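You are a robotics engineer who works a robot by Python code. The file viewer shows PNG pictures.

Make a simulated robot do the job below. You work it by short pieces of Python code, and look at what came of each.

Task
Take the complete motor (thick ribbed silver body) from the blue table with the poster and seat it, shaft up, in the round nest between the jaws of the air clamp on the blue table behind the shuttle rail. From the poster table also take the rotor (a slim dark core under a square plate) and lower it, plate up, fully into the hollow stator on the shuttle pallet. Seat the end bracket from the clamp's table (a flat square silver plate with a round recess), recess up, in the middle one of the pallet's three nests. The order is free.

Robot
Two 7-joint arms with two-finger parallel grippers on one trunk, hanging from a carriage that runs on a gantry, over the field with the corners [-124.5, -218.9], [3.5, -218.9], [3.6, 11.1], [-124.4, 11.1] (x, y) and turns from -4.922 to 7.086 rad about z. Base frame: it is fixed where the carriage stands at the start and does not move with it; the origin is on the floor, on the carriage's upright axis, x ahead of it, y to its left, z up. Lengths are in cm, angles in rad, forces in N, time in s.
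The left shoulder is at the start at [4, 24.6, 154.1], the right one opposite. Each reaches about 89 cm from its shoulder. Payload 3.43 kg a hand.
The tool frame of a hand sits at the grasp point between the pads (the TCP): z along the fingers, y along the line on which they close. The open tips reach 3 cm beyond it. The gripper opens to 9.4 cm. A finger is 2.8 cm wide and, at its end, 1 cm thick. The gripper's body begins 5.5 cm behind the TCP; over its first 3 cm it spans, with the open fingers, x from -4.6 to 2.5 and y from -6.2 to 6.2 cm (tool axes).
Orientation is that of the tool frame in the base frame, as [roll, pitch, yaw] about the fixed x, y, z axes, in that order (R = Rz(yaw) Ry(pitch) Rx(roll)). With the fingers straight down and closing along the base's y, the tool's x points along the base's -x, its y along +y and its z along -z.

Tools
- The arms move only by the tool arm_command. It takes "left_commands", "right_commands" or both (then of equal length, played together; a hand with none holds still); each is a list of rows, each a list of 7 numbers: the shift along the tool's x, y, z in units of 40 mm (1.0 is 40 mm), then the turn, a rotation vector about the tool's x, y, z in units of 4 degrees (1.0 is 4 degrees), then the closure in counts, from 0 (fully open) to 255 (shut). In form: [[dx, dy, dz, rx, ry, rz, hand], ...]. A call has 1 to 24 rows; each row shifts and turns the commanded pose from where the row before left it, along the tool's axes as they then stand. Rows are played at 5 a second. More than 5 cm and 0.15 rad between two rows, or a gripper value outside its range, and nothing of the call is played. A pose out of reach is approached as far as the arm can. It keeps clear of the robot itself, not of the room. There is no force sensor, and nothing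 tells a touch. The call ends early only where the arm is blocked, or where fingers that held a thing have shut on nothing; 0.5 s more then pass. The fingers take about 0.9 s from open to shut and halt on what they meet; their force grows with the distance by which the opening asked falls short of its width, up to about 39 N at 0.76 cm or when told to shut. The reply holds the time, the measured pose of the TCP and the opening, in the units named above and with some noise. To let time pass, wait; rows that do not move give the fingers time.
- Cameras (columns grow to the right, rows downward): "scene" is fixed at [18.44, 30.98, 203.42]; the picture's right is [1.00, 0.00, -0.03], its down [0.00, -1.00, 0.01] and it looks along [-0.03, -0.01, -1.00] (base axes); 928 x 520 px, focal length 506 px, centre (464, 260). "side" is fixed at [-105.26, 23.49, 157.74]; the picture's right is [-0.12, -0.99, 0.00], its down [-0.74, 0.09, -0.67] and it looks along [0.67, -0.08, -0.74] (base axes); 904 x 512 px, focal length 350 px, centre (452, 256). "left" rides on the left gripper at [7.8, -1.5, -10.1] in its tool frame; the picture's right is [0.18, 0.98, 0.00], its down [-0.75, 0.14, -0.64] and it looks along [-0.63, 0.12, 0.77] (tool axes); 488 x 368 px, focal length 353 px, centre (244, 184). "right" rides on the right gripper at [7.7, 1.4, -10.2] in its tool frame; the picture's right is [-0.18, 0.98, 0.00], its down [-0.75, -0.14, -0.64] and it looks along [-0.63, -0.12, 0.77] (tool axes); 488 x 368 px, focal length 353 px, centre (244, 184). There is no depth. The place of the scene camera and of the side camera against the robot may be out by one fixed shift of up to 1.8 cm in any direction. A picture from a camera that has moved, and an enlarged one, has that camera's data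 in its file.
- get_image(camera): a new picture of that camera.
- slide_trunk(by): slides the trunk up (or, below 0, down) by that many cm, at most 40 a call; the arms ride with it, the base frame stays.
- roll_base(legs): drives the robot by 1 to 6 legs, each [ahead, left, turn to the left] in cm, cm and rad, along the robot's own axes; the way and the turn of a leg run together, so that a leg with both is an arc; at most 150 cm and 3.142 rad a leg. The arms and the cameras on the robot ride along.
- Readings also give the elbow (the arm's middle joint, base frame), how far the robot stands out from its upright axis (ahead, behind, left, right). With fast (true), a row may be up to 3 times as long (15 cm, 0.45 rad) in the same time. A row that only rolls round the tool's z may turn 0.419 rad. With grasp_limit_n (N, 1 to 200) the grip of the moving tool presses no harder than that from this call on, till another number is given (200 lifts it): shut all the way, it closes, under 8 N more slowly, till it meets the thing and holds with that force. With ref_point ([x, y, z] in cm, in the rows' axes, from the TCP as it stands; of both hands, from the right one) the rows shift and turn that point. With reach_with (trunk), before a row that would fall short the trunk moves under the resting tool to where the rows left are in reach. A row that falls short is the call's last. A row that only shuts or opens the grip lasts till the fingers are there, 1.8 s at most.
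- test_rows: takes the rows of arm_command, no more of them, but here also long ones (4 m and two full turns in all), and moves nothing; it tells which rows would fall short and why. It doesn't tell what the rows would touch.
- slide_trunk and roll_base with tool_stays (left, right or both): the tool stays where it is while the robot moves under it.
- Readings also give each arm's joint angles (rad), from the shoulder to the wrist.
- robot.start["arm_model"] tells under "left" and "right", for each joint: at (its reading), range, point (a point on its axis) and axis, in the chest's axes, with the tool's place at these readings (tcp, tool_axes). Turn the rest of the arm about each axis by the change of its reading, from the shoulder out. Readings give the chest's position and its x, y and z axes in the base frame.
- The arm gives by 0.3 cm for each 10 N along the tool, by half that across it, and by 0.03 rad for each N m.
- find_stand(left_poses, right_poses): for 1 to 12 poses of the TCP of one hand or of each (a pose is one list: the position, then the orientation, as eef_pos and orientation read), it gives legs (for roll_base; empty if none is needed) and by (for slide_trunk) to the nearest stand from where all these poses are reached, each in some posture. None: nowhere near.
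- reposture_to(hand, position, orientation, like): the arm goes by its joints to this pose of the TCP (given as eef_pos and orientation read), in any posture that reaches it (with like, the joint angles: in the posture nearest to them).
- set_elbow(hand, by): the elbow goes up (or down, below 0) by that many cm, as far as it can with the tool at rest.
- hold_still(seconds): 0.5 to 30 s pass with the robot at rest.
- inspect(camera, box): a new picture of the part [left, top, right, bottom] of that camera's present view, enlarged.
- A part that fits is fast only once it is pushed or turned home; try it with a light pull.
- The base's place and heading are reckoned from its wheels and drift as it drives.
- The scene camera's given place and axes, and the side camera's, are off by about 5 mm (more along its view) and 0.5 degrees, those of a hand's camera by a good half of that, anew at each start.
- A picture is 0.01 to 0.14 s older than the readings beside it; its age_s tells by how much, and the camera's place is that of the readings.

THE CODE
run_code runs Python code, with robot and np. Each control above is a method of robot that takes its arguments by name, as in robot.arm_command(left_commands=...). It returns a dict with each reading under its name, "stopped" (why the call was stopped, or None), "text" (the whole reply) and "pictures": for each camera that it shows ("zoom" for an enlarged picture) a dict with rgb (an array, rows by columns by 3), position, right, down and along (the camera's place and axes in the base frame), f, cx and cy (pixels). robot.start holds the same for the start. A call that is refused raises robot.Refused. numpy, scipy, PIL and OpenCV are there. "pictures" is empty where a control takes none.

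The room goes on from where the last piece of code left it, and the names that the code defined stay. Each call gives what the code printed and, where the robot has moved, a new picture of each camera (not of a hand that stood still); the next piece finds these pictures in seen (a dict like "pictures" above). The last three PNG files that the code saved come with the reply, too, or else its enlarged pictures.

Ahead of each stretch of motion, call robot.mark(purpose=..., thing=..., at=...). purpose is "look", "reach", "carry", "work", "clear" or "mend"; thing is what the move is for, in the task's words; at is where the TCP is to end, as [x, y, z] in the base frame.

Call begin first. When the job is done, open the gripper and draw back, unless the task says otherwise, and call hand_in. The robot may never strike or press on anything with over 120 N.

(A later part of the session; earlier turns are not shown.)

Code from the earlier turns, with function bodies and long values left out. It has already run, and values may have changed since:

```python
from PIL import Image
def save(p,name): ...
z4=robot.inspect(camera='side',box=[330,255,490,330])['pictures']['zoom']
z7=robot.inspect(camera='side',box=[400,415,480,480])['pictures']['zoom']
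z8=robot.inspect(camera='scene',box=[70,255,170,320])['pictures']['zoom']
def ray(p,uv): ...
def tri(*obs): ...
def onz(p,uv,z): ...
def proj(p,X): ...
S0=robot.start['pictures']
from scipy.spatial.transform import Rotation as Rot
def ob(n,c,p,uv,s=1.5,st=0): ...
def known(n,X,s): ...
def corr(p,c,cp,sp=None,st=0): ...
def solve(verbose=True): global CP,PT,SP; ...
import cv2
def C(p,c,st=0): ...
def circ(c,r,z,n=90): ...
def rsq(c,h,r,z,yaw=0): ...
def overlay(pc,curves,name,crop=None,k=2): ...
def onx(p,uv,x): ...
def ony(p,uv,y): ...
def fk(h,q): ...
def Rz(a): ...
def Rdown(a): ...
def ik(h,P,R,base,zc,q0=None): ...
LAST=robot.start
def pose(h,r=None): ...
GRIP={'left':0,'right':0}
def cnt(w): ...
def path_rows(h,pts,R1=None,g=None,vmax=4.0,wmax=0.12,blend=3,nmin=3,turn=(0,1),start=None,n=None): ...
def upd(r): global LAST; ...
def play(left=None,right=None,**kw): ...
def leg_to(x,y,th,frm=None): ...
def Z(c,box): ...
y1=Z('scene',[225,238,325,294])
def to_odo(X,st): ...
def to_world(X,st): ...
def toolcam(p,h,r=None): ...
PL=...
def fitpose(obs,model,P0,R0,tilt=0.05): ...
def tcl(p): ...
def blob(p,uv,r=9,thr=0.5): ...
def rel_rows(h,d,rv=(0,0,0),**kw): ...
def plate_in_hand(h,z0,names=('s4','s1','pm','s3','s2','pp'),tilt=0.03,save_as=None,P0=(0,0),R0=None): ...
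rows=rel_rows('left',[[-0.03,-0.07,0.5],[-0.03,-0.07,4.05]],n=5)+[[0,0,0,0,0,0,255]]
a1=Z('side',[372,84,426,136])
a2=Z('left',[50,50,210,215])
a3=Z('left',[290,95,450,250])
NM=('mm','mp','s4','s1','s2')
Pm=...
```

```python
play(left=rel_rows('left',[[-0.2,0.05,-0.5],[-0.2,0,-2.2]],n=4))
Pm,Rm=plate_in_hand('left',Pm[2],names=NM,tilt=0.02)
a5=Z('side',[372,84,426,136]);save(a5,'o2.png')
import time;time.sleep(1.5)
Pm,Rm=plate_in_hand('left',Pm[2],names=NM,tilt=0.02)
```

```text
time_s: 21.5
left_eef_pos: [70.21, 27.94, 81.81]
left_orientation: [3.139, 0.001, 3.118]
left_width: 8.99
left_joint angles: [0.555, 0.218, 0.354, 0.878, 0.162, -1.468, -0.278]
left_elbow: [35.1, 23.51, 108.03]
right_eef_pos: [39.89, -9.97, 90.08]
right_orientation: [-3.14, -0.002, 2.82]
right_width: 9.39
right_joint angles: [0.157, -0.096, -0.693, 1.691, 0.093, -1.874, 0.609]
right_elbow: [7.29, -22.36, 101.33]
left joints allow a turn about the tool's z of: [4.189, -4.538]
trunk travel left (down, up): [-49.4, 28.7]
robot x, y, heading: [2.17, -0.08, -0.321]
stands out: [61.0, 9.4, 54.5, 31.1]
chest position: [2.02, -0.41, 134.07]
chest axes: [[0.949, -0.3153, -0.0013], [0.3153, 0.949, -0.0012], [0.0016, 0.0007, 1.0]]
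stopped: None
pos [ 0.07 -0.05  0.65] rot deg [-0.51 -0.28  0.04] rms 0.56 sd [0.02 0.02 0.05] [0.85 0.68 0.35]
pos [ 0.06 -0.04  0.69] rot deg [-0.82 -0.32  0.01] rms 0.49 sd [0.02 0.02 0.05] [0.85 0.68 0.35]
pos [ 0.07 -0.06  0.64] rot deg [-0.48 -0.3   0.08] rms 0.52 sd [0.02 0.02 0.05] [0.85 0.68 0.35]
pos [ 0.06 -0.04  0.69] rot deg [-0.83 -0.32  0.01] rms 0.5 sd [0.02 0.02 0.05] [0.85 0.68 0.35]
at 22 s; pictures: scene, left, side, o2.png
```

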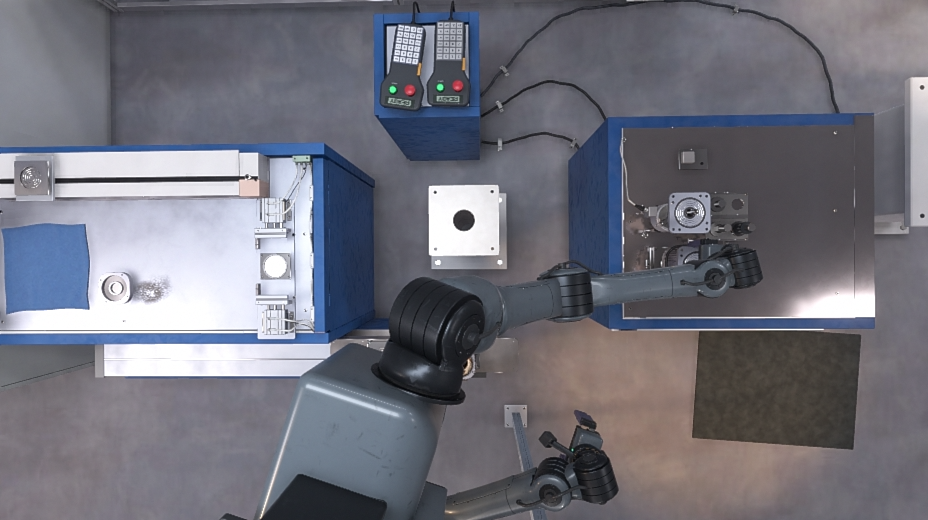

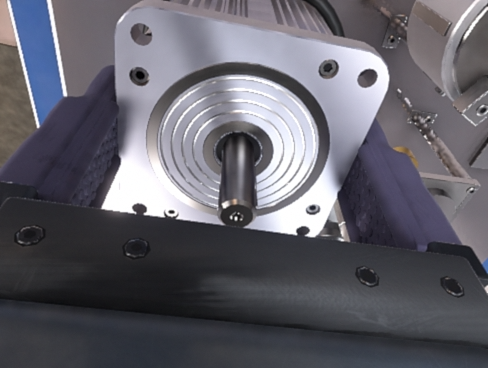

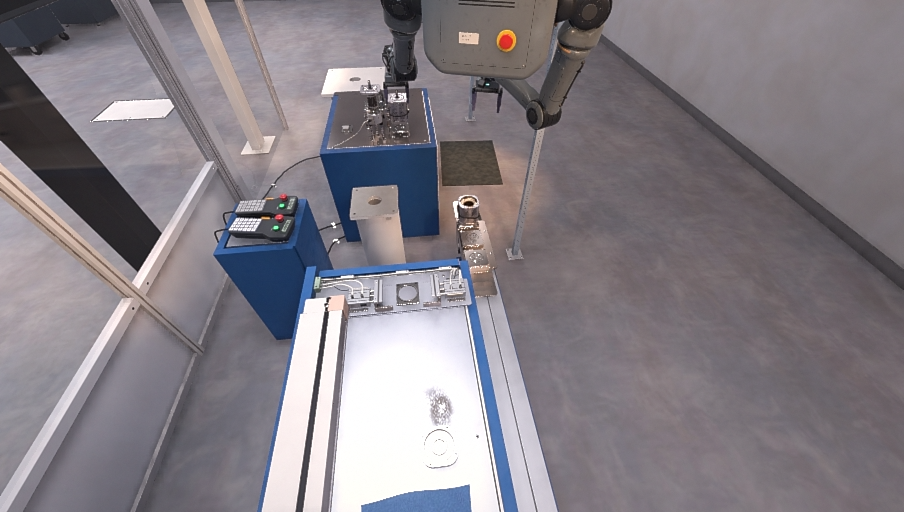

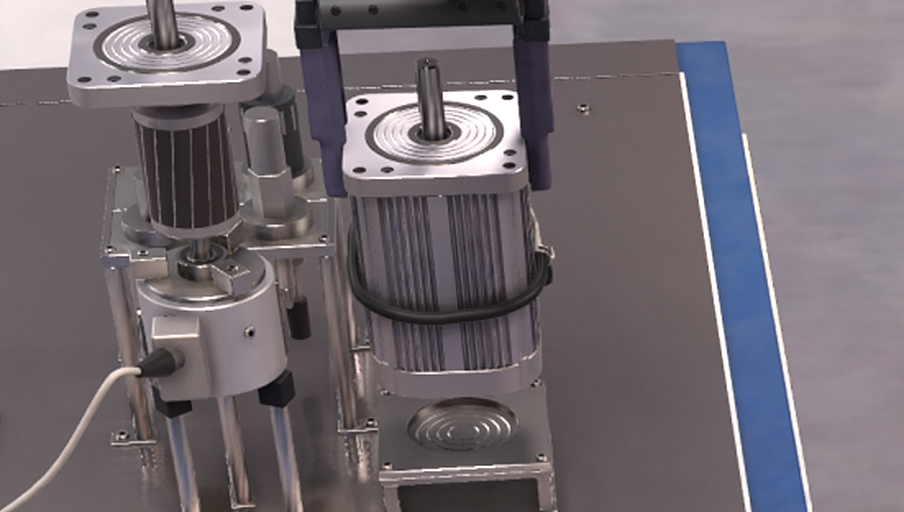

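```python
B2=(1,-8,1.55);b=LAST['robot x, y, heading']
cf=Rz(-B2[2])@np.array([-36.5-B2[0],28.25-B2[1],0]);w=Rz(b[2])@cf+[2.1,-0.3,85.0];print(cf,w)
print(ik('right',(65.7,39.7,89),Rdown(np.pi/2),B2,134.1),ik('left',(-36.5,28.25,85),Rdown(np.pi/2),B2,134.1))
rows=path_rows('left',[w],Rdown(np.pi/2-(B2[2]-b[2])),vmax=3.0,turn=(0.3,1))
print(len(rows),robot.test_rows(left_commands=rows)['text'])
play(left=rows)
Pm,Rm=plate_in_hand('left',Pm[2],names=NM,tilt=0.02)
print(leg_to(*B2))
```

```text
[35.46 38.25  0.  ] [47.82 24.8  85.  ]
(array([ 0.54,  0.41,  0.58,  0.95,  0.13, -1.62, -0.84]), np.float64(0.0), array([ 41.2 ,  13.08, 109.46])) (array([-0.13, -0.07,  0.42,  1.91, -0.05, -1.76, -0.36]), np.float64(0.0), array([-22.51,  -4.97, 100.12]))
12 every row is in reach
time_s: 25.1
left_eef_pos: [47.65, 24.87, 85.01]
left_orientation: [3.14, 0.001, 2.836]
left_width: 8.99
left_joint angles: [-0.147, -0.019, 0.351, 1.908, 0.161, -1.766, -0.492]
left_elbow: [12.06, 22.66, 100.33]
right_eef_pos: [39.92, -9.97, 90.07]
right_orientation: [-3.14, -0.002, 2.82]
right_width: 9.39
right_joint angles: [0.157, -0.096, -0.693, 1.691, 0.093, -1.874, 0.609]
right_elbow: [7.29, -22.36, 101.33]
left joints allow a turn about the tool's z of: [2.967, 0.0]
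trunk travel left (down, up): [-49.4, 28.7]
robot x, y, heading: [2.17, -0.08, -0.321]
stands out: [44.3, 9.4, 44.3, 31.1]
chest position: [2.03, -0.41, 134.08]
chest axes: [[0.949, -0.3153, -0.0011], [0.3153, 0.949, -0.0011], [0.0014, 0.0007, 1.0]]
stopped: None
pos [ 0.04 -0.03  0.67] rot deg [-0.11 -0.35  0.03] rms 0.51 sd [0.02 0.02 0.06] [0.85 0.68 0.35]
pos [ 0.04 -0.03  0.67] rot deg [-0.12 -0.34  0.02] rms 0.51 sd [0.02 0.02 0.05] [0.85 0.68 0.35]
[-6.418289019597573, -6.737129174024503, 1.871]
at 25 s; pictures: scene, left, side
```

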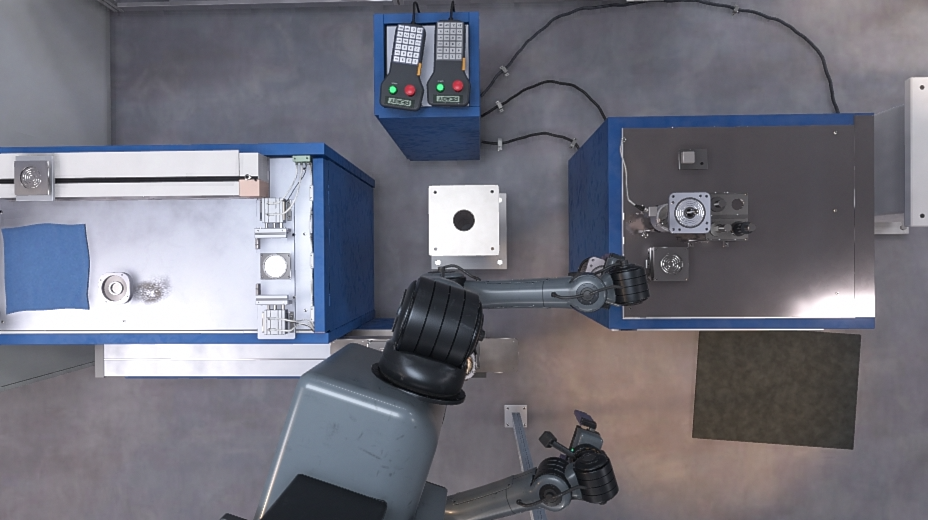

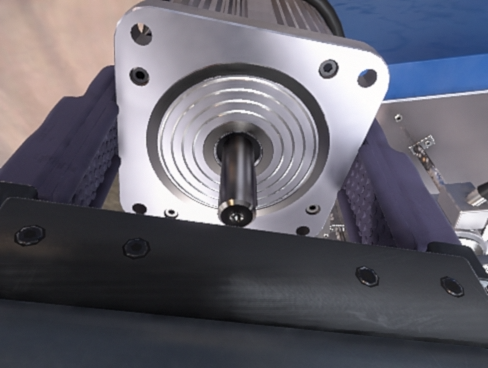

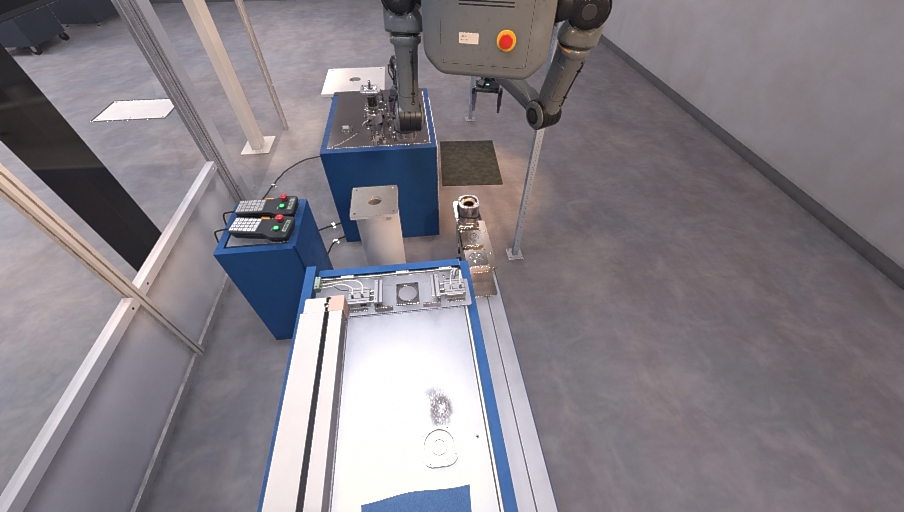

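```python
upd(robot.roll_base(legs=[leg_to(*B2)]))
Pm,Rm=plate_in_hand('left',Pm[2],names=NM,tilt=0.02)
def zoomat(c,X,w):
    p=S0[c];u=proj(C(p,c),X);H,W=p['rgb'].shape[:2];h=w*H/W
    return Z(c,[max(0,u[0]-w/2),max(0,u[1]-h/2),min(W,u[0]+w/2),min(H,u[1]+h/2)])
P,R=pose('left')
c1=zoomat('side',P+[0,0,-10],150);c2=zoomat('scene',P+[0,0,-10],150)
```

```text
time_s: 30.0
left_eef_pos: [-35.93, 28.66, 85.08]
left_orientation: [3.141, 0.0, -1.595]
left_width: 8.99
left_joint angles: [-0.143, -0.017, 0.349, 1.906, 0.161, -1.768, -0.49]
left_elbow: [-24.47, -5.5, 100.13]
right_eef_pos: [-0.32, 30.84, 90.01]
right_orientation: [-3.139, 0.0, -1.611]
right_width: 9.39
right_joint angles: [0.157, -0.096, -0.693, 1.691, 0.093, -1.874, 0.609]
right_elbow: [20.77, 2.66, 101.58]
trunk travel left (down, up): [-49.4, 28.7]
robot x, y, heading: [1.14, -8.41, 1.531]
stands out: [44.4, 9.4, 44.3, 31.1]
chest position: [1.06, -8.28, 134.21]
chest axes: [[0.0393, 0.9992, -0.0007], [-0.9992, 0.0393, -0.0011], [-0.0011, 0.0007, 1.0]]
stopped: None
pos [-0.   -0.    0.66] rot deg [-0.56 -0.66 -0.03] rms 0.83 sd [0.02 0.02 0.05] [0.85 0.68 0.35]
pos [ 0.   -0.    0.65] rot deg [-0.58 -0.64 -0.03] rms 0.86 sd [0.02 0.02 0.05] [0.85 0.68 0.35]
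at 30 s; pictures: scene, right, left, side, 080_zoom.png, 081_zoom.png
```

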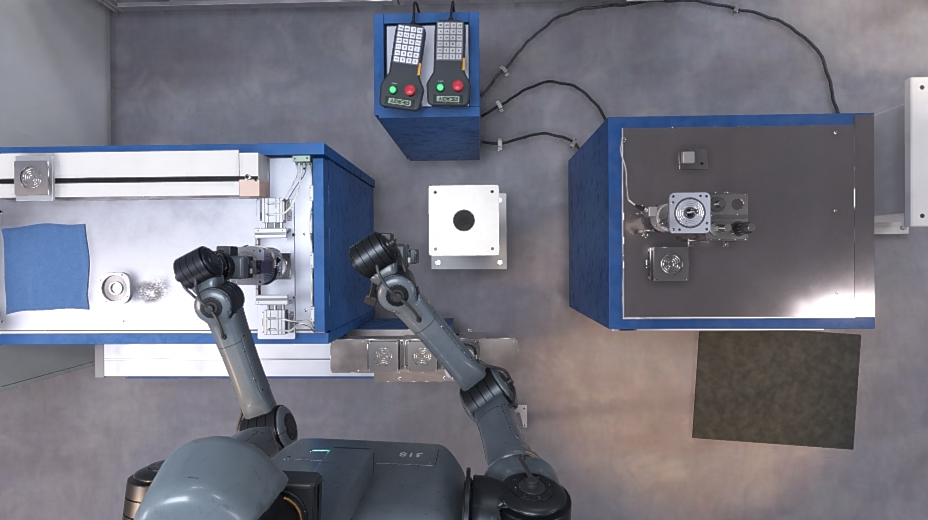

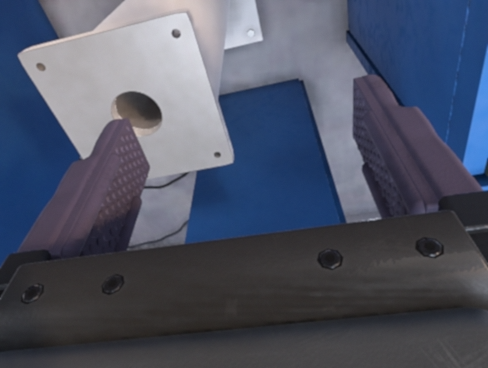

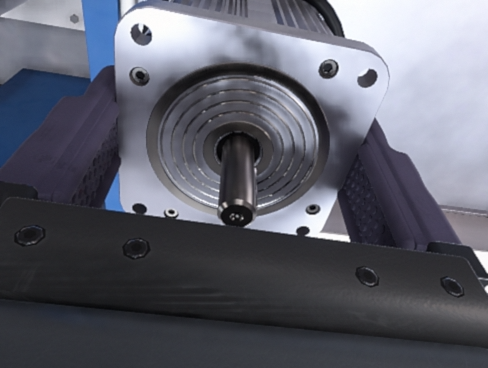

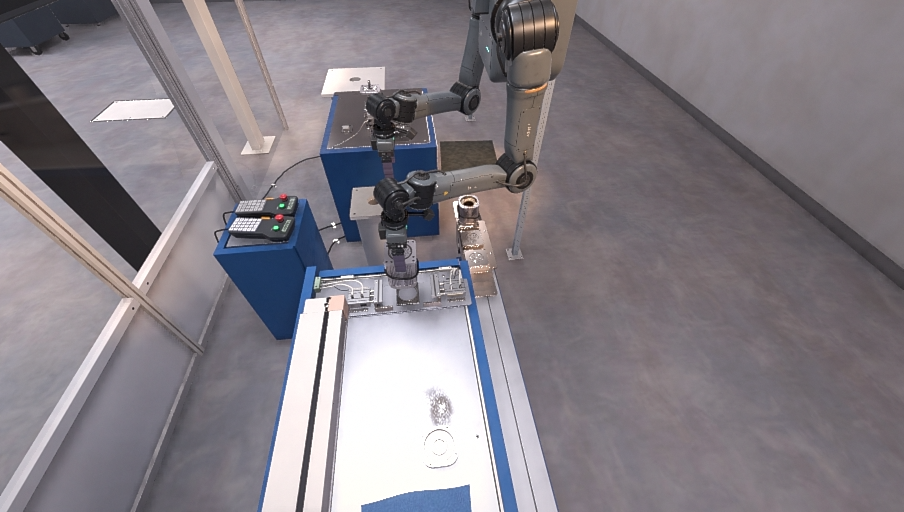

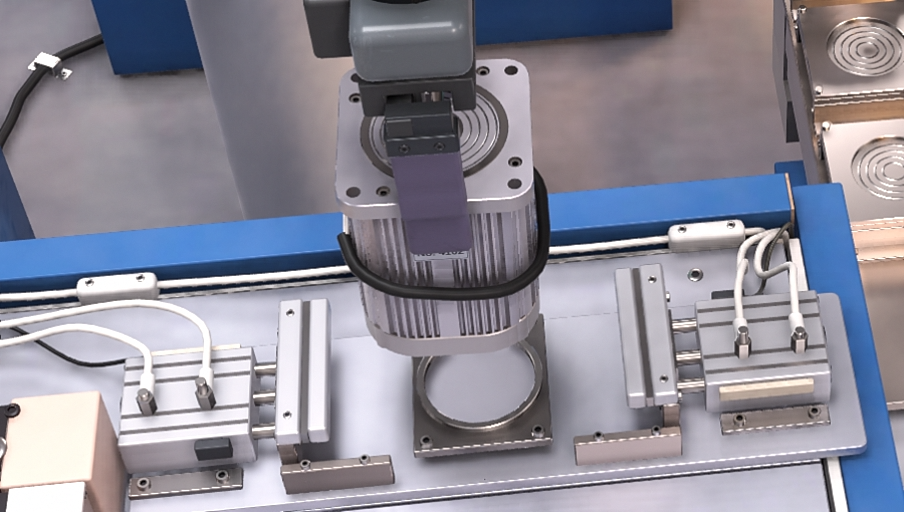

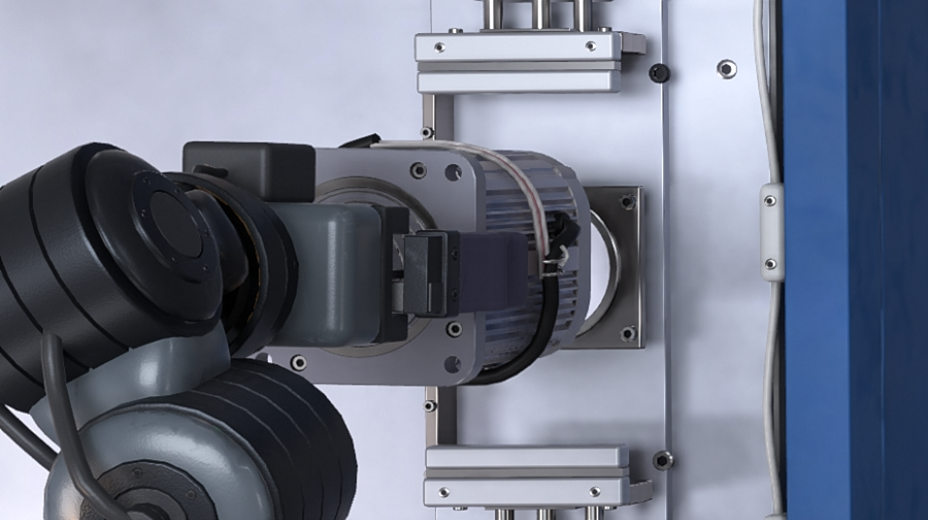

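```python
def plate_world(obs,P0,tilt=0.02,r=9):
    oo=[]
    for p,c,n,u in obs:
        b=blob(p,u,r if n[0]!='s' else 5,.35 if n[0]=='s' else .6) if n[0]=='s' else np.array(u,float)
        oo.append((C(p,c),n,b))
    P,R=fitpose(oo,PL,P0,np.eye(3),tilt)
    print([(n,np.round(proj(pc,R@np.array(PL[n])+P)-u,1).tolist()) for pc,n,u in oo]);return P,R
Pw,Rw=plate_world([(c1,'side','mp',(353,192)),(c1,'side','mm',(514,183.5)),(c1,'side','pm',(511,70.5)),(c1,'side','s1',(383,191)),(c1,'side','s4',(515,162)),(c1,'side','s3',(483,71)),
  (c2,'scene','pp',(453,172)),(c2,'scene','pm',(452,364)),(c2,'scene','s2',(418,170)),(c2,'scene','s3',(454,329)),(c2,'scene','s4',(298,362))],(-36,28.6,84.4))
NEST=np.mean([PT[n] for n in('n_mm','n_mp','n_pm','n_pp')],0);print('nest',NEST)
cur=lambda P,R:[rsq((0,0),4.49,1.1,0)@R.T+P,rsq((0,0),4.28,2.6,-11.65)@R.T+P,rsq((0,0),4.28,2.6,-10.25)@R.T+P,circ(NEST,2.97,NEST[2]),circ(NEST,3.33,NEST[2])]
overlay(C(c1,'side'),cur(Pw,Rw),'o1.png',(310,40,580,470),2)
overlay(C(c2,'scene'),cur(Pw,Rw),'o2.png',(280,120,680,410),3)
overlay(C(y1,'scene'),cur(Pw,Rw)[3:],'o3.png',(310,120,640,400),3)
```

```text
pos [-35.93  28.67  84.42] rot deg [ 1.39  0.05 -1.47] rms 0.6 sd [0.02 0.01 0.02] [0.39 0.42 0.17]
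[('mp', [0.0, 0.9]), ('mm', [0.0, 0.9]), ('pm', [-0.5, 0.6]), ('s1', [-0.2, -0.4]), ('s4', [-0.3, -0.8]), ('s3', [-0.5, -1.1]), ('pp', [0.8, 0.3]), ('pm', [1.1, 0.2]), ('s2', [-0.5, -0.1]), ('s3', [-0.3, 0.4]), ('s4', [-1.0, 0.4])]
nest [-36.53  28.24  65.59]
at 30 s; pictures: o1.png, o2.png, o3.png
```

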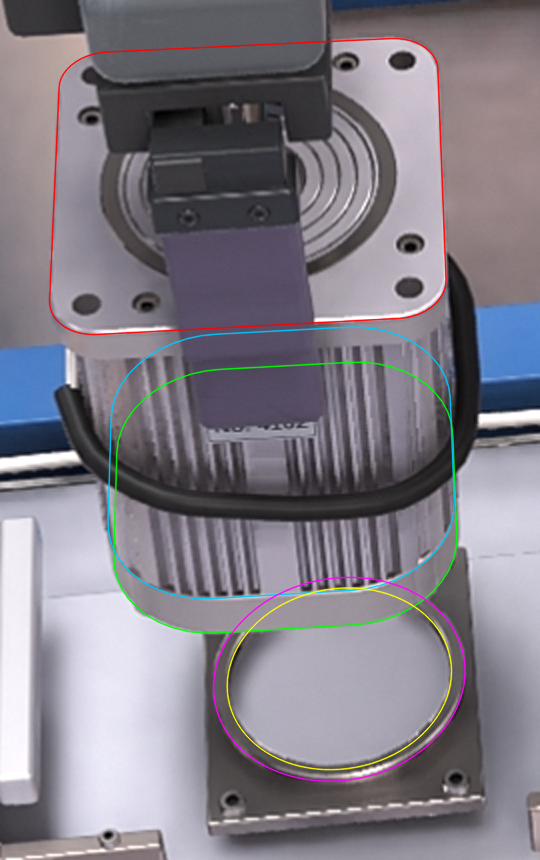

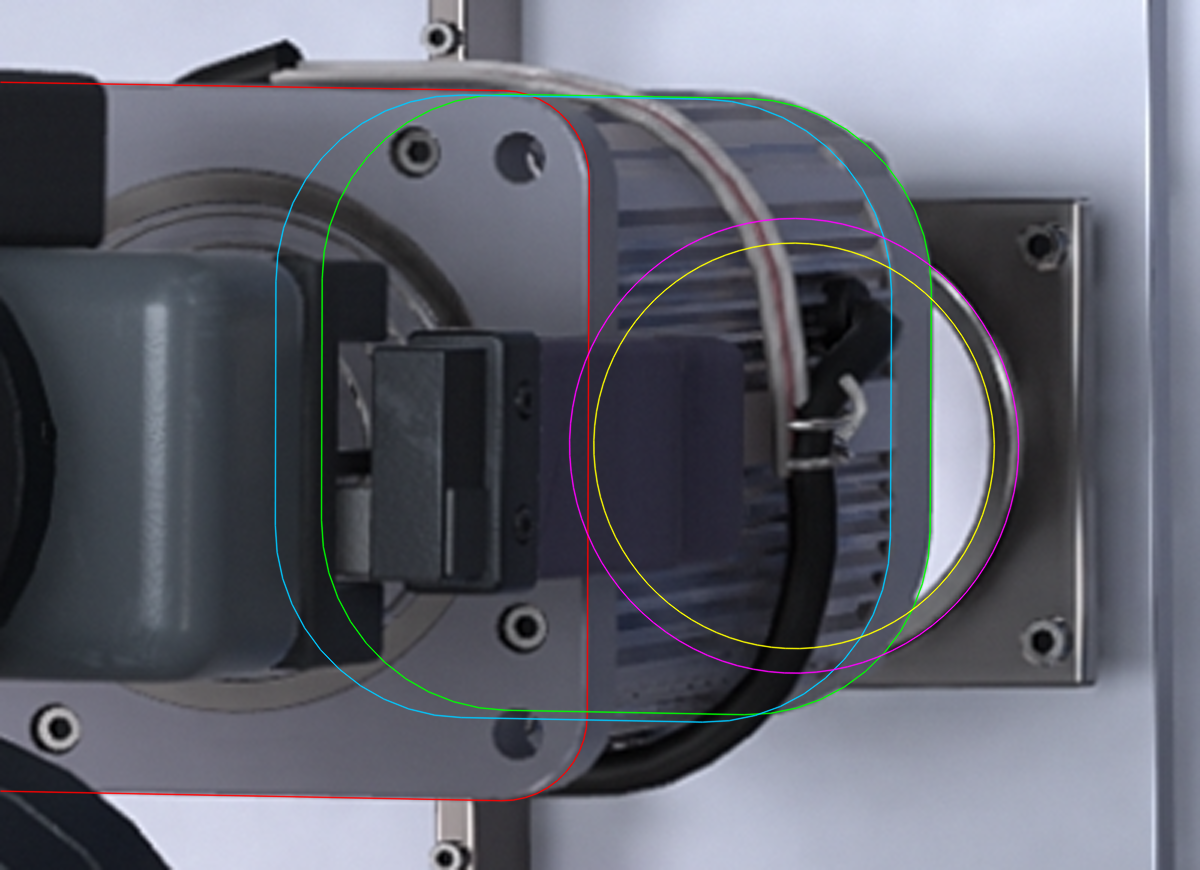

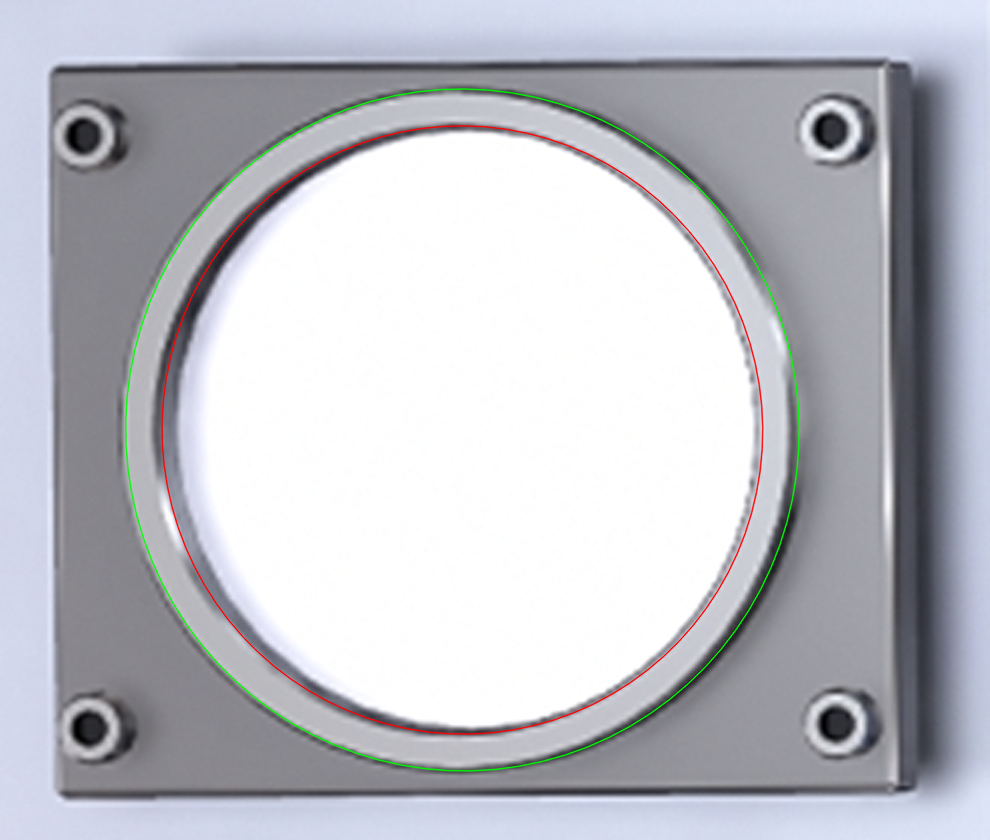

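```python
def move_obj(h,Pw,Rw,Pt,Rt=np.eye(3),via=None,**kw):
    P,R=pose(h);dR=Rt@Rw.T;Pn=np.array(Pt)+dR@(P-Pw)
    return path_rows(h,([Pn+np.array(v) for v in via] if via else [])+[Pn],dR@R,**kw)
Rw=Rot.from_rotvec(np.radians([1.55,0.05,-1.47])).as_matrix()
play(left=move_obj('left',Pw,Rw,(-36.55,28.24,78.6),vmax=2.0))
c3=zoomat('side',(-36.5,28.3,72),130);c4=zoomat('scene',(-36.5,28.3,72),120)
def auto_plate(pics,P,R,tilt=0.02):
    for it in range(2):
        oo=[]
        for p,c,ns in pics:
            pc=C(p,c,ST);sc=pc['f']/np.linalg.norm(pc['position']-P)
            for n in ns:
                u=proj(pc,R@np.array(PL[n])+P);oo.append((pc,n,blob(p,u,int(sc*(.3 if n[0]=='s' else .5))+1,.4 if n[0]=='s' else .6)))
        P,R=fitpose(oo,PL,P,np.eye(3),tilt)
    print([(n,np.round(proj(pc,R@np.array(PL[n])+P)-u,1).tolist()) for pc,n,u in oo]);return P,R
for n in('s1','s2','s3','s4'): PL[n]=(*PL[n][:2],0.08)
ST=0
Pw,Rw=auto_plate([(c3,'side',['mp','mm','pm','s1','s4','s3']),(c4,'scene',['s2','s3','s4'])],pose('left')[0]-[0,0,.66],np.eye(3))
overlay(C(c3,'side'),cur(Pw,Rw),'o1.png',(290,40,620,470),2)
overlay(C(c4,'scene'),cur(Pw,Rw),'o2.png',(220,80,720,440),2)
```

```text
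time_s: 31.3
left_eef_pos: [-36.56, 28.05, 79.16]
left_orientation: [3.142, -0.025, -1.571]
left_width: 8.99
left_joint angles: [-0.136, -0.037, 0.377, 1.744, 0.159, -1.627, -0.499]
left_elbow: [-23.45, -4.88, 100.18]
right_eef_pos: [-0.34, 30.8, 90.0]
right_orientation: [-3.139, 0.0, -1.609]
right_width: 9.39
right_joint angles: [0.157, -0.096, -0.693, 1.691, 0.093, -1.874, 0.609]
right_elbow: [20.88, 2.57, 101.39]
left joints allow a turn about the tool's z of: [3.665, -4.363]
trunk travel left (down, up): [-49.4, 28.7]
robot x, y, heading: [1.14, -8.42, 1.532]
stands out: [44.4, 9.4, 44.9, 31.1]
chest position: [1.06, -8.3, 134.21]
chest axes: [[0.039, 0.9992, -0.0009], [-0.9992, 0.039, -0.001], [-0.001, 0.0009, 1.0]]
stopped: None
pos [-36.48  28.14  78.51] rot deg [ 0.08  0.08 -0.11] rms 0.92 sd [0.02 0.01 0.02] [0.4  0.41 0.18]
pos [-36.48  28.14  78.51] rot deg [ 0.09  0.07 -0.13] rms 0.95 sd [0.02 0.01 0.02] [0.4  0.41 0.18]
[('mp', [0.1, 1.3]), ('mm', [0.0, 1.4]), ('pm', [-0.4, 1.7]), ('s1', [-0.7, -1.4]), ('s4', [1.4, -1.2]), ('s3', [0.3, -1.8]), ('s2', [0.2, -0.5]), ('s3', [0.2, -0.1]), ('s4', [-0.4, -0.1])]
at 31 s; pictures: scene, left, side, o1.png, o2.png
```

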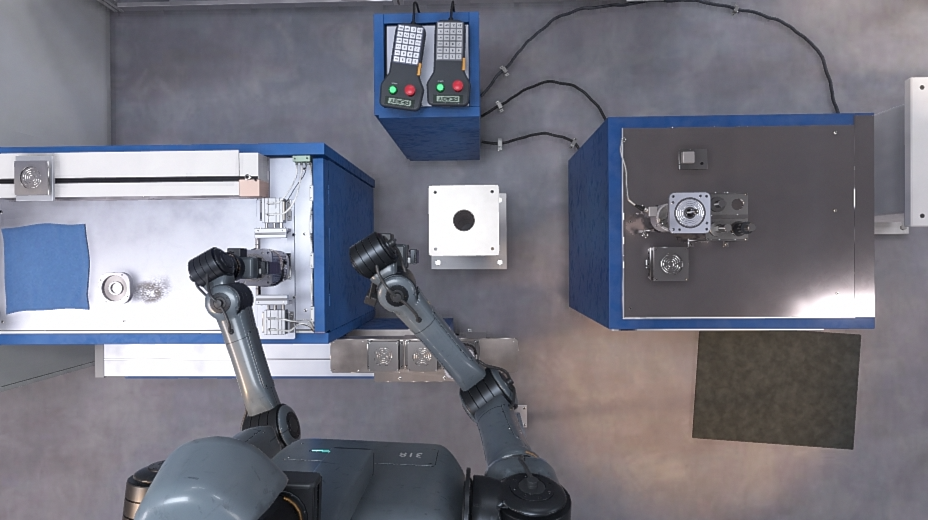

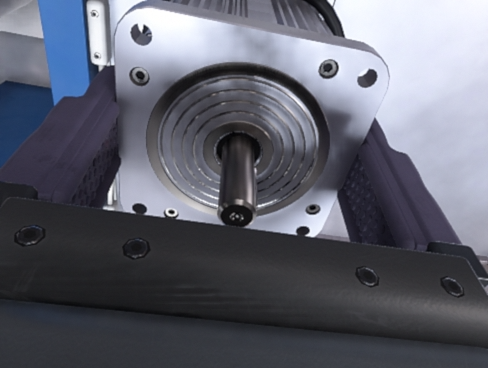

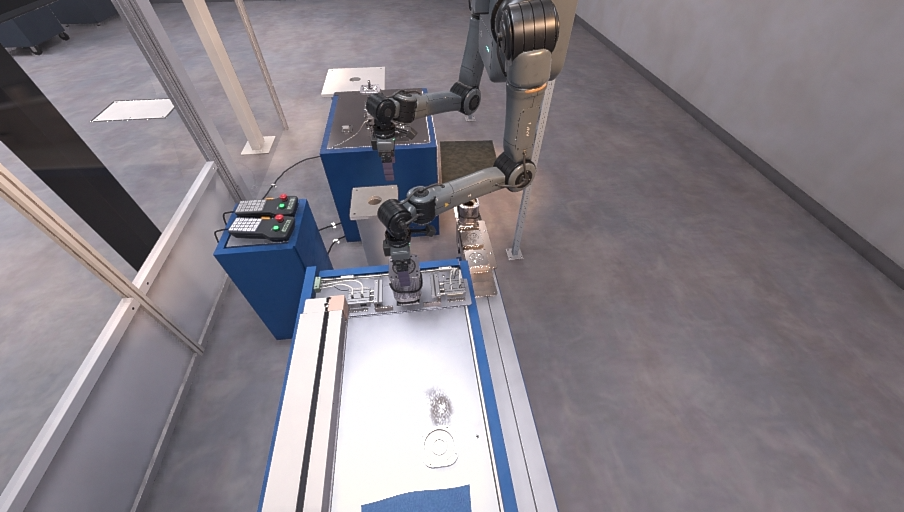

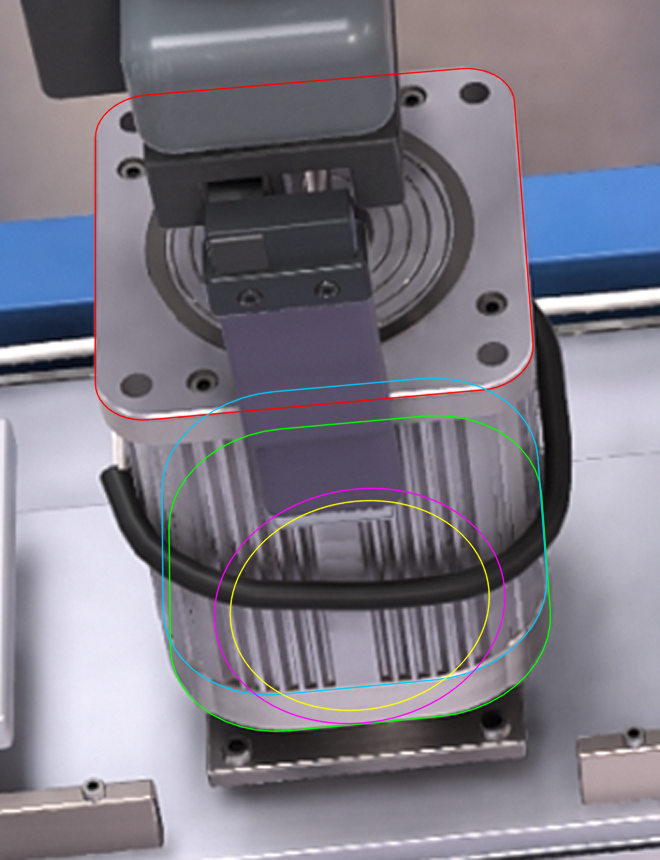

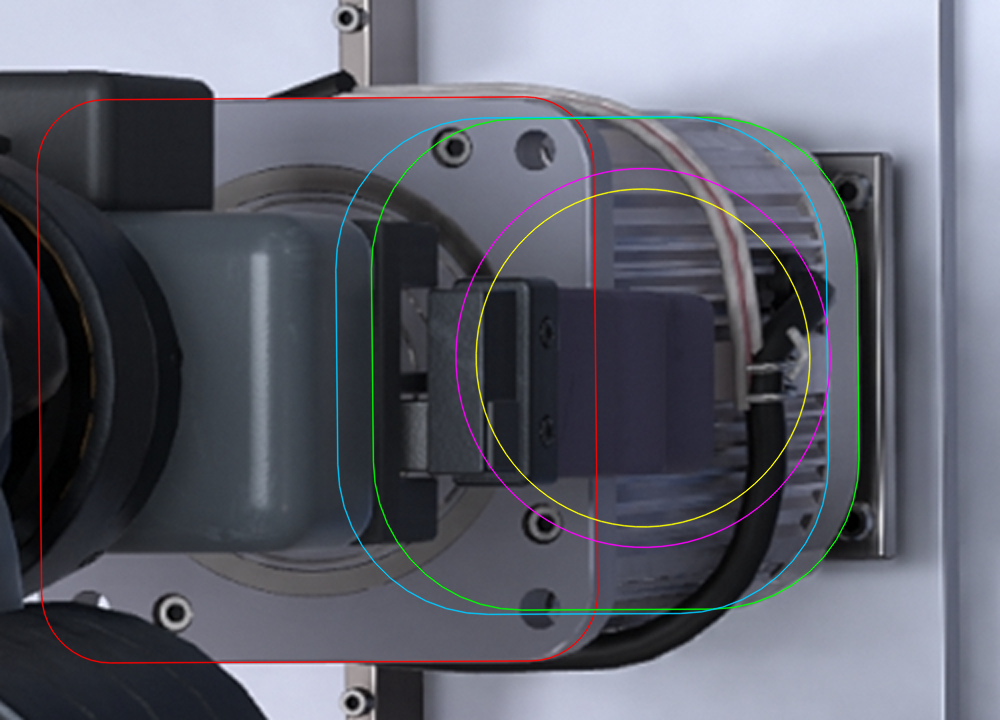

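```python
for n in('s1','s2','s3','s4'): PL[n]=(*PL[n][:2],0.0)
P,R=pose('left')
play(left=path_rows('left',[P+[-0.08,0.09,-0.3],P+[-0.08,0.09,-1.6]],n=5))
c5=zoomat('side',(-36.5,28.3,72),130);c6=zoomat('scene',(-36.5,28.3,72),120)
Pw,Rw=auto_plate([(c5,'side',['mp','mm','pm','s1','s4','s3']),(c6,'scene',['s2','s3','s4'])],pose('left')[0]-[0,0,.66],np.eye(3))
overlay(C(c5,'side'),cur(Pw,Rw)[:2],'o1.png',(290,40,620,470),2)
overlay(C(c6,'scene'),cur(Pw,Rw)[:2],'o2.png',(220,80,720,440),2)
```

```text
time_s: 32.8
left_eef_pos: [-36.66, 28.23, 78.09]
left_orientation: [-3.137, -0.029, -1.572]
left_width: 8.99
left_joint angles: [-0.124, -0.037, 0.38, 1.702, 0.155, -1.6, -0.501]
left_elbow: [-23.37, -4.28, 99.96]
right_eef_pos: [-0.38, 30.86, 90.09]
right_orientation: [-3.141, 0.0, -1.609]
right_width: 9.39
right_joint angles: [0.157, -0.096, -0.693, 1.689, 0.093, -1.873, 0.609]
right_elbow: [20.88, 2.57, 101.39]
left joints allow a turn about the tool's z of: [3.84, -4.538]
trunk travel left (down, up): [-49.4, 28.7]
robot x, y, heading: [1.14, -8.42, 1.532]
stands out: [44.4, 9.4, 45.0, 31.0]
chest position: [1.03, -8.3, 134.22]
chest axes: [[0.039, 0.9992, -0.0008], [-0.9992, 0.039, -0.0007], [-0.0007, 0.0008, 1.0]]
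stopped: None
pos [-36.61  28.35  77.49] rot deg [-0.09 -0.05 -0.11] rms 0.52 sd [0.02 0.01 0.02] [0.41 0.42 0.18]
pos [-36.61  28.35  77.49] rot deg [-0.09 -0.09 -0.1 ] rms 0.49 sd [0.02 0.01 0.02] [0.41 0.42 0.18]
[('mp', [0.3, 0.6]), ('mm', [0.0, 0.9]), ('pm', [-0.2, 0.9]), ('s1', [-0.4, -0.8]), ('s4', [0.1, -0.8]), ('s3', [0.2, -0.8]), ('s2', [0.1, -0.1]), ('s3', [0.1, -0.1]), ('s4', [-0.2, 0.2])]
at 33 s; pictures: scene, left, side, o1.png, o2.png
```

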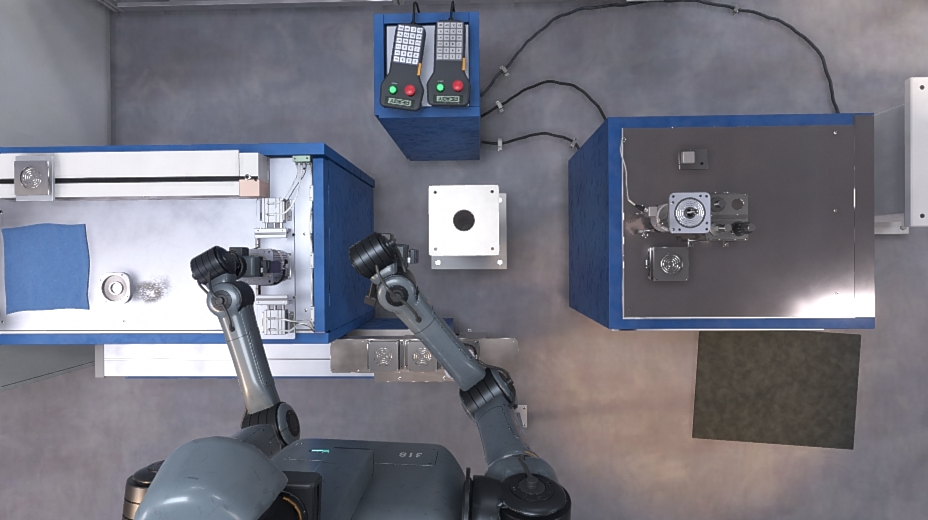

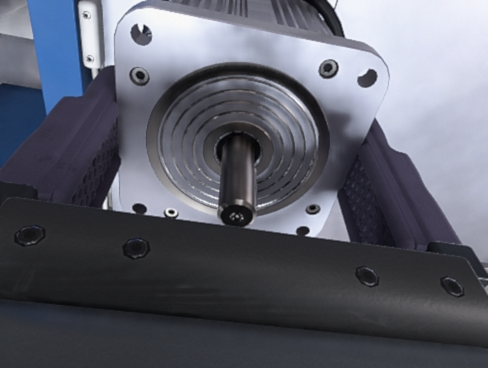

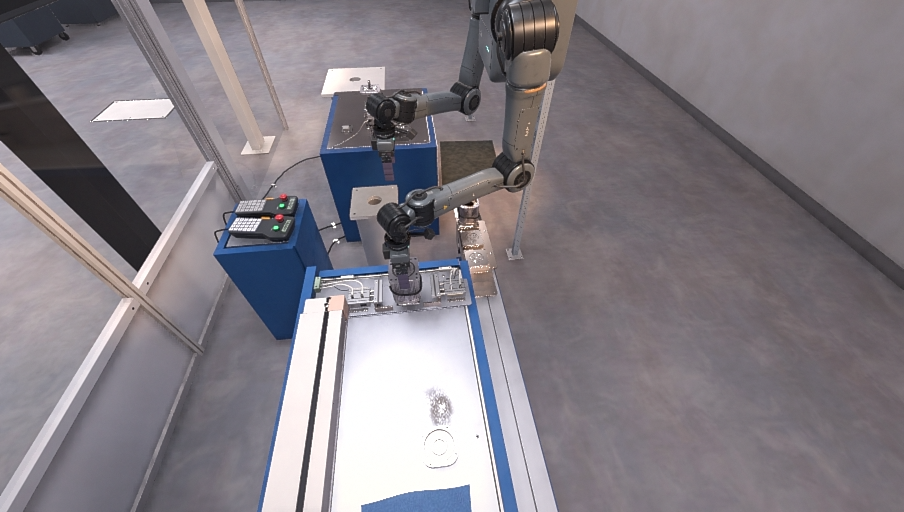

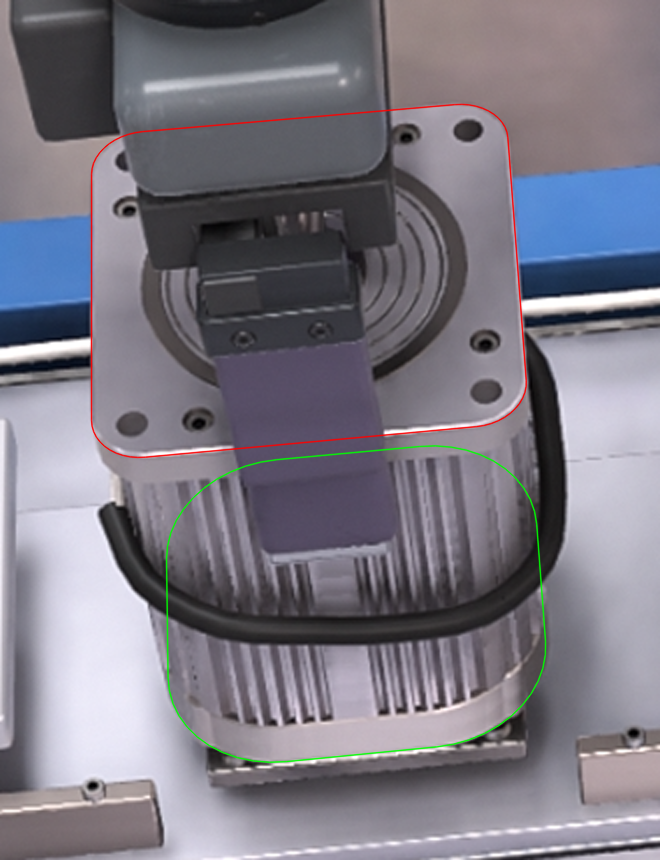

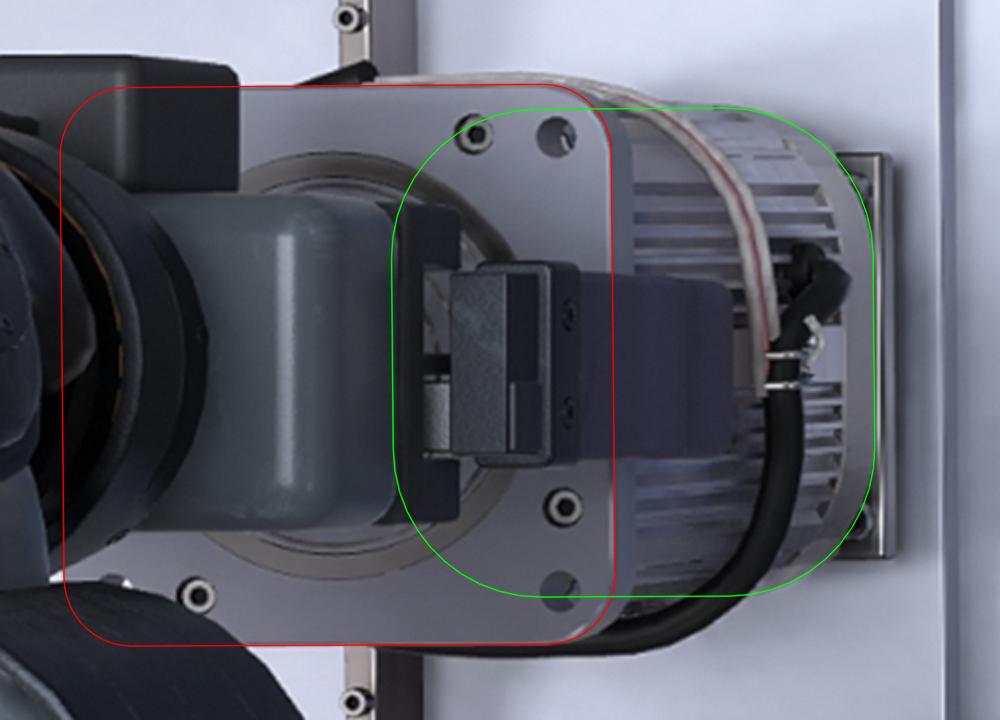

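```python
from scipy.ndimage import map_coordinates
def ortho(pc,c,z,hw,hh,ppc=100):
    xs=np.arange(-hw,hw,1/ppc)+c[0];ys=c[1]-np.arange(-hh,hh,1/ppc);X,Y=np.meshgrid(xs,ys)
    uv=proj(pc,np.stack([X,Y,np.full_like(X,z)],-1)).astype(np.float32)
    return cv2.remap(np.ascontiguousarray(pc['rgb']),uv[...,0],uv[...,1],cv2.INTER_CUBIC)
def ticks(im,ppc=100):
    im=im.copy()
    for i in range(0,im.shape[1],ppc//10): cv2.line(im,(i,0),(i,16 if i%ppc==0 else (10 if i%(ppc//2)==0 else 5)),(255,0,0),1)
    return im
BR=np.mean([PT[n] for n in('b1','b2','b3','b4')],0);print(BR,PT['ts'],PT['t1'])
ims=[ticks(ortho(C(y1,'scene'),NEST,65.6,6,.8)),ticks(ortho(C(z4,'side'),NEST,65.6,6,.8)),ticks(ortho(C(z8,'scene'),BR+[.5,0,0],BR[2],6,.8)),ticks(ortho(C(z7,'side'),BR+[.5,0,0],BR[2],6,.8))]
Image.fromarray(np.concatenate(ims,0)).save('o1.png')
for nm,X in(('nest',NEST),('br',BR)):
    for c in('scene','side'):
        o=C(S0[c],c)['position'];print(nm,c,[round((X[0]+d-o[0])/(o[2]-X[2]),3) for d in(-4,0,4)])
c7=zoomat('scene',(69.7,28,66.3),100);c8=zoomat('side',(69.7,28,66.3),100)
save(c7,'o2.png')
```

```text
[-81.66  22.52  65.19] [-80.4   13.12  63.39] [59.75 39.49 63.24]
nest scene [np.float64(-0.439), np.float64(-0.41), np.float64(-0.381)]
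nest side [np.float64(0.696), np.float64(0.739), np.float64(0.783)]
br scene [np.float64(-0.769), np.float64(-0.74), np.float64(-0.71)]
br side [np.float64(0.201), np.float64(0.244), np.float64(0.288)]
at 33 s; pictures: o1.png, o2.png
```

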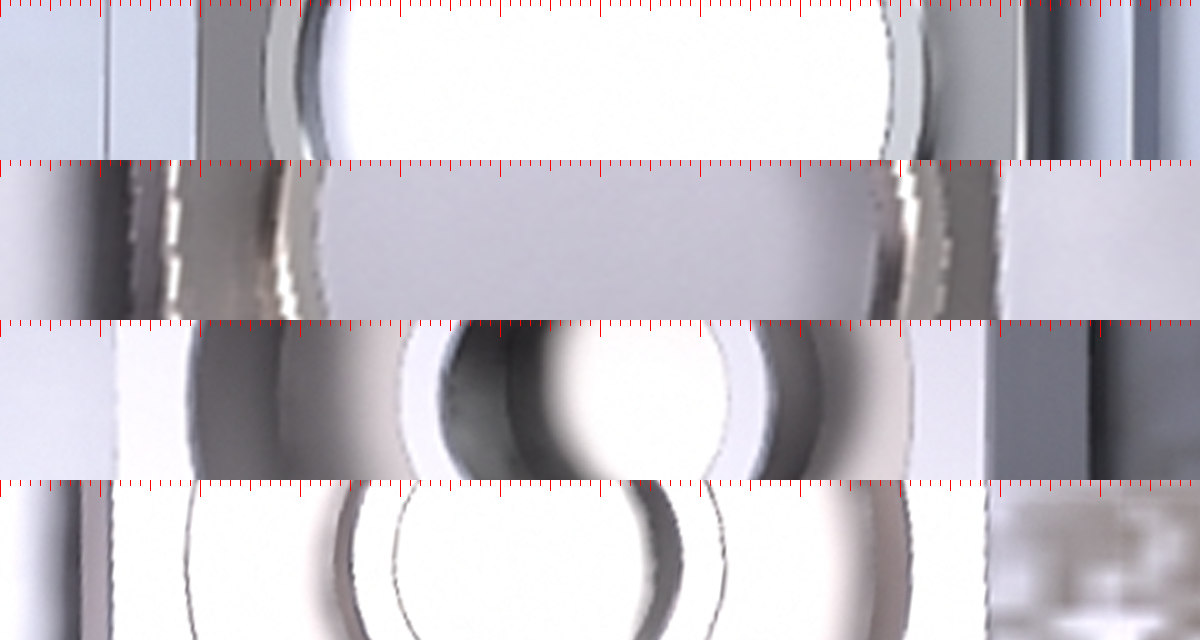

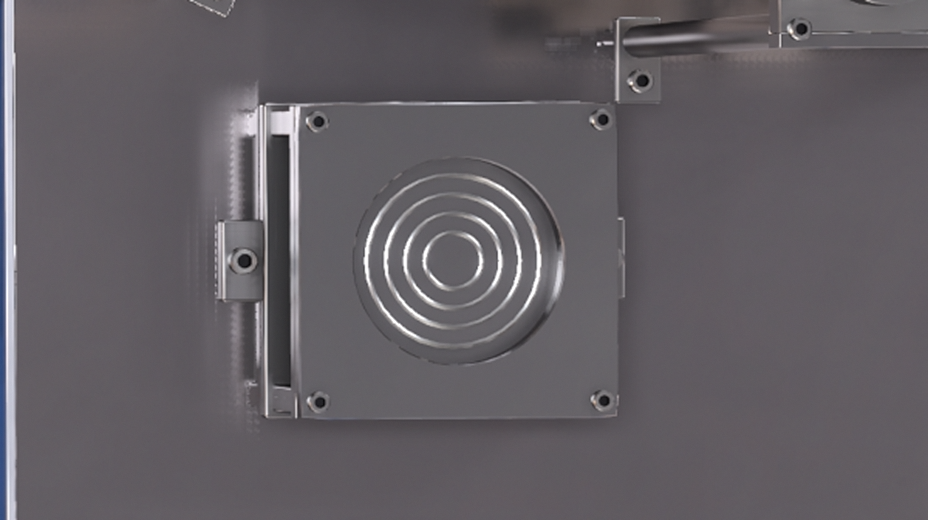

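```python
P,R=pose('left')
robot.mark(purpose='clear',thing='complete motor',at=[-36.6,28.3,86.5])
GRIP['left']=0
rows=[[0,0,0,0,0,0,0]]+path_rows('left',[P+[0,0,9.0]],vmax=3.0)
play(left=rows)
if not LAST['stopped']:
    B3=(-21,-29,1.2);b=LAST['robot x, y, heading']
    def pre(X,B,b,z): return Rz(b[2]-B[2])@np.array([X[0]-B[0],X[1]-B[1],0])+[b[0],b[1],z]
    RO=np.mean([PT[n] for n in('r_mm','r_mp','r_pm','r_pp')],0);print(RO)
    rr=path_rows('right',[(63.5,33,93.5),RO+[0,0,4.0]],Rdown(np.pi/2),blend=5,n=24)
    rl=path_rows('left',[pre(BR,B3,b,86.5)],Rdown(np.pi/2+b[2]-B3[2]),n=24)
    print(np.linalg.norm(np.array(rr)[:,:3],axis=1).max()*4,robot.test_rows(left_commands=rl,right_commands=rr)['text'])
    c5=zoomat('side',(-36.5,28.3,72),130);c6=zoomat('scene',(-36.5,28.3,72),120)
    Pw,Rw=auto_plate([(c5,'side',['mp','mm','pm','s1','s4','s3']),(c6,'scene',['s2','s3','s4'])],Pw,np.eye(3))
```

```text
time_s: 36.0
left_eef_pos: [-36.7, 28.31, 85.67]
left_orientation: [-3.135, -0.029, -1.572]
left_width: 9.41
left_joint angles: [-0.152, 0.122, 0.188, 1.887, 0.606, -1.833, -0.726]
left_elbow: [-28.45, -5.31, 100.33]
left hand out of reach, approached as far as the arm can: row 6 (row 6: the arm would meet the robot's body; short by 1.0 cm and 0.0 rad)
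right_eef_pos: [-0.58, 30.96, 90.07]
right_orientation: [-3.141, 0.0, -1.609]
right_width: 9.39
right_joint angles: [0.157, -0.096, -0.693, 1.691, 0.093, -1.874, 0.609]
right_elbow: [20.88, 2.57, 101.39]
left joints allow a turn about the tool's z of: [2.967, 0.0]
trunk travel left (down, up): [-49.4, 28.7]
robot x, y, heading: [1.13, -8.42, 1.532]
stands out: [44.5, 9.4, 45.2, 31.0]
chest position: [0.73, -8.11, 134.13]
chest axes: [[0.039, 0.9992, 0.0], [-0.9992, 0.039, 0.0], [0.0, 0.0, 1.0]]
stopped: None
[65.62 39.69 88.11]
4.385088975025172 right hand would fall short: row 8, 9, 10, 11, 12, 13, 14, 15, 16, 17, 18, 19, 20 (row 8: the arm would meet the robot's body; short by 1.7 cm and 0.0 rad; another posture of the arm reaches the last pose; with reach_with the robot looks for a place from which the rows are in reach)
pos [-36.61  28.34  77.49] rot deg [-0.   -0.1  -0.09] rms 0.51 sd [0.02 0.01 0.02] [0.41 0.42 0.18]
pos [-36.61  28.34  77.49] rot deg [ 0.01 -0.13 -0.09] rms 0.51 sd [0.02 0.01 0.02] [0.41 0.42 0.18]
[('mp', [0.4, 0.6]), ('mm', [-0.1, 0.9]), ('pm', [-0.1, 0.8]), ('s1', [-0.2, -0.8]), ('s4', [0.2, -0.8]), ('s3', [0.2, -0.8]), ('s2', [0.1, -0.6]), ('s3', [0.2, 0.1]), ('s4', [-0.3, 0.1])]
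at 36 s; pictures: scene, left, side, 095_zoom.png, 096_zoom.png
```

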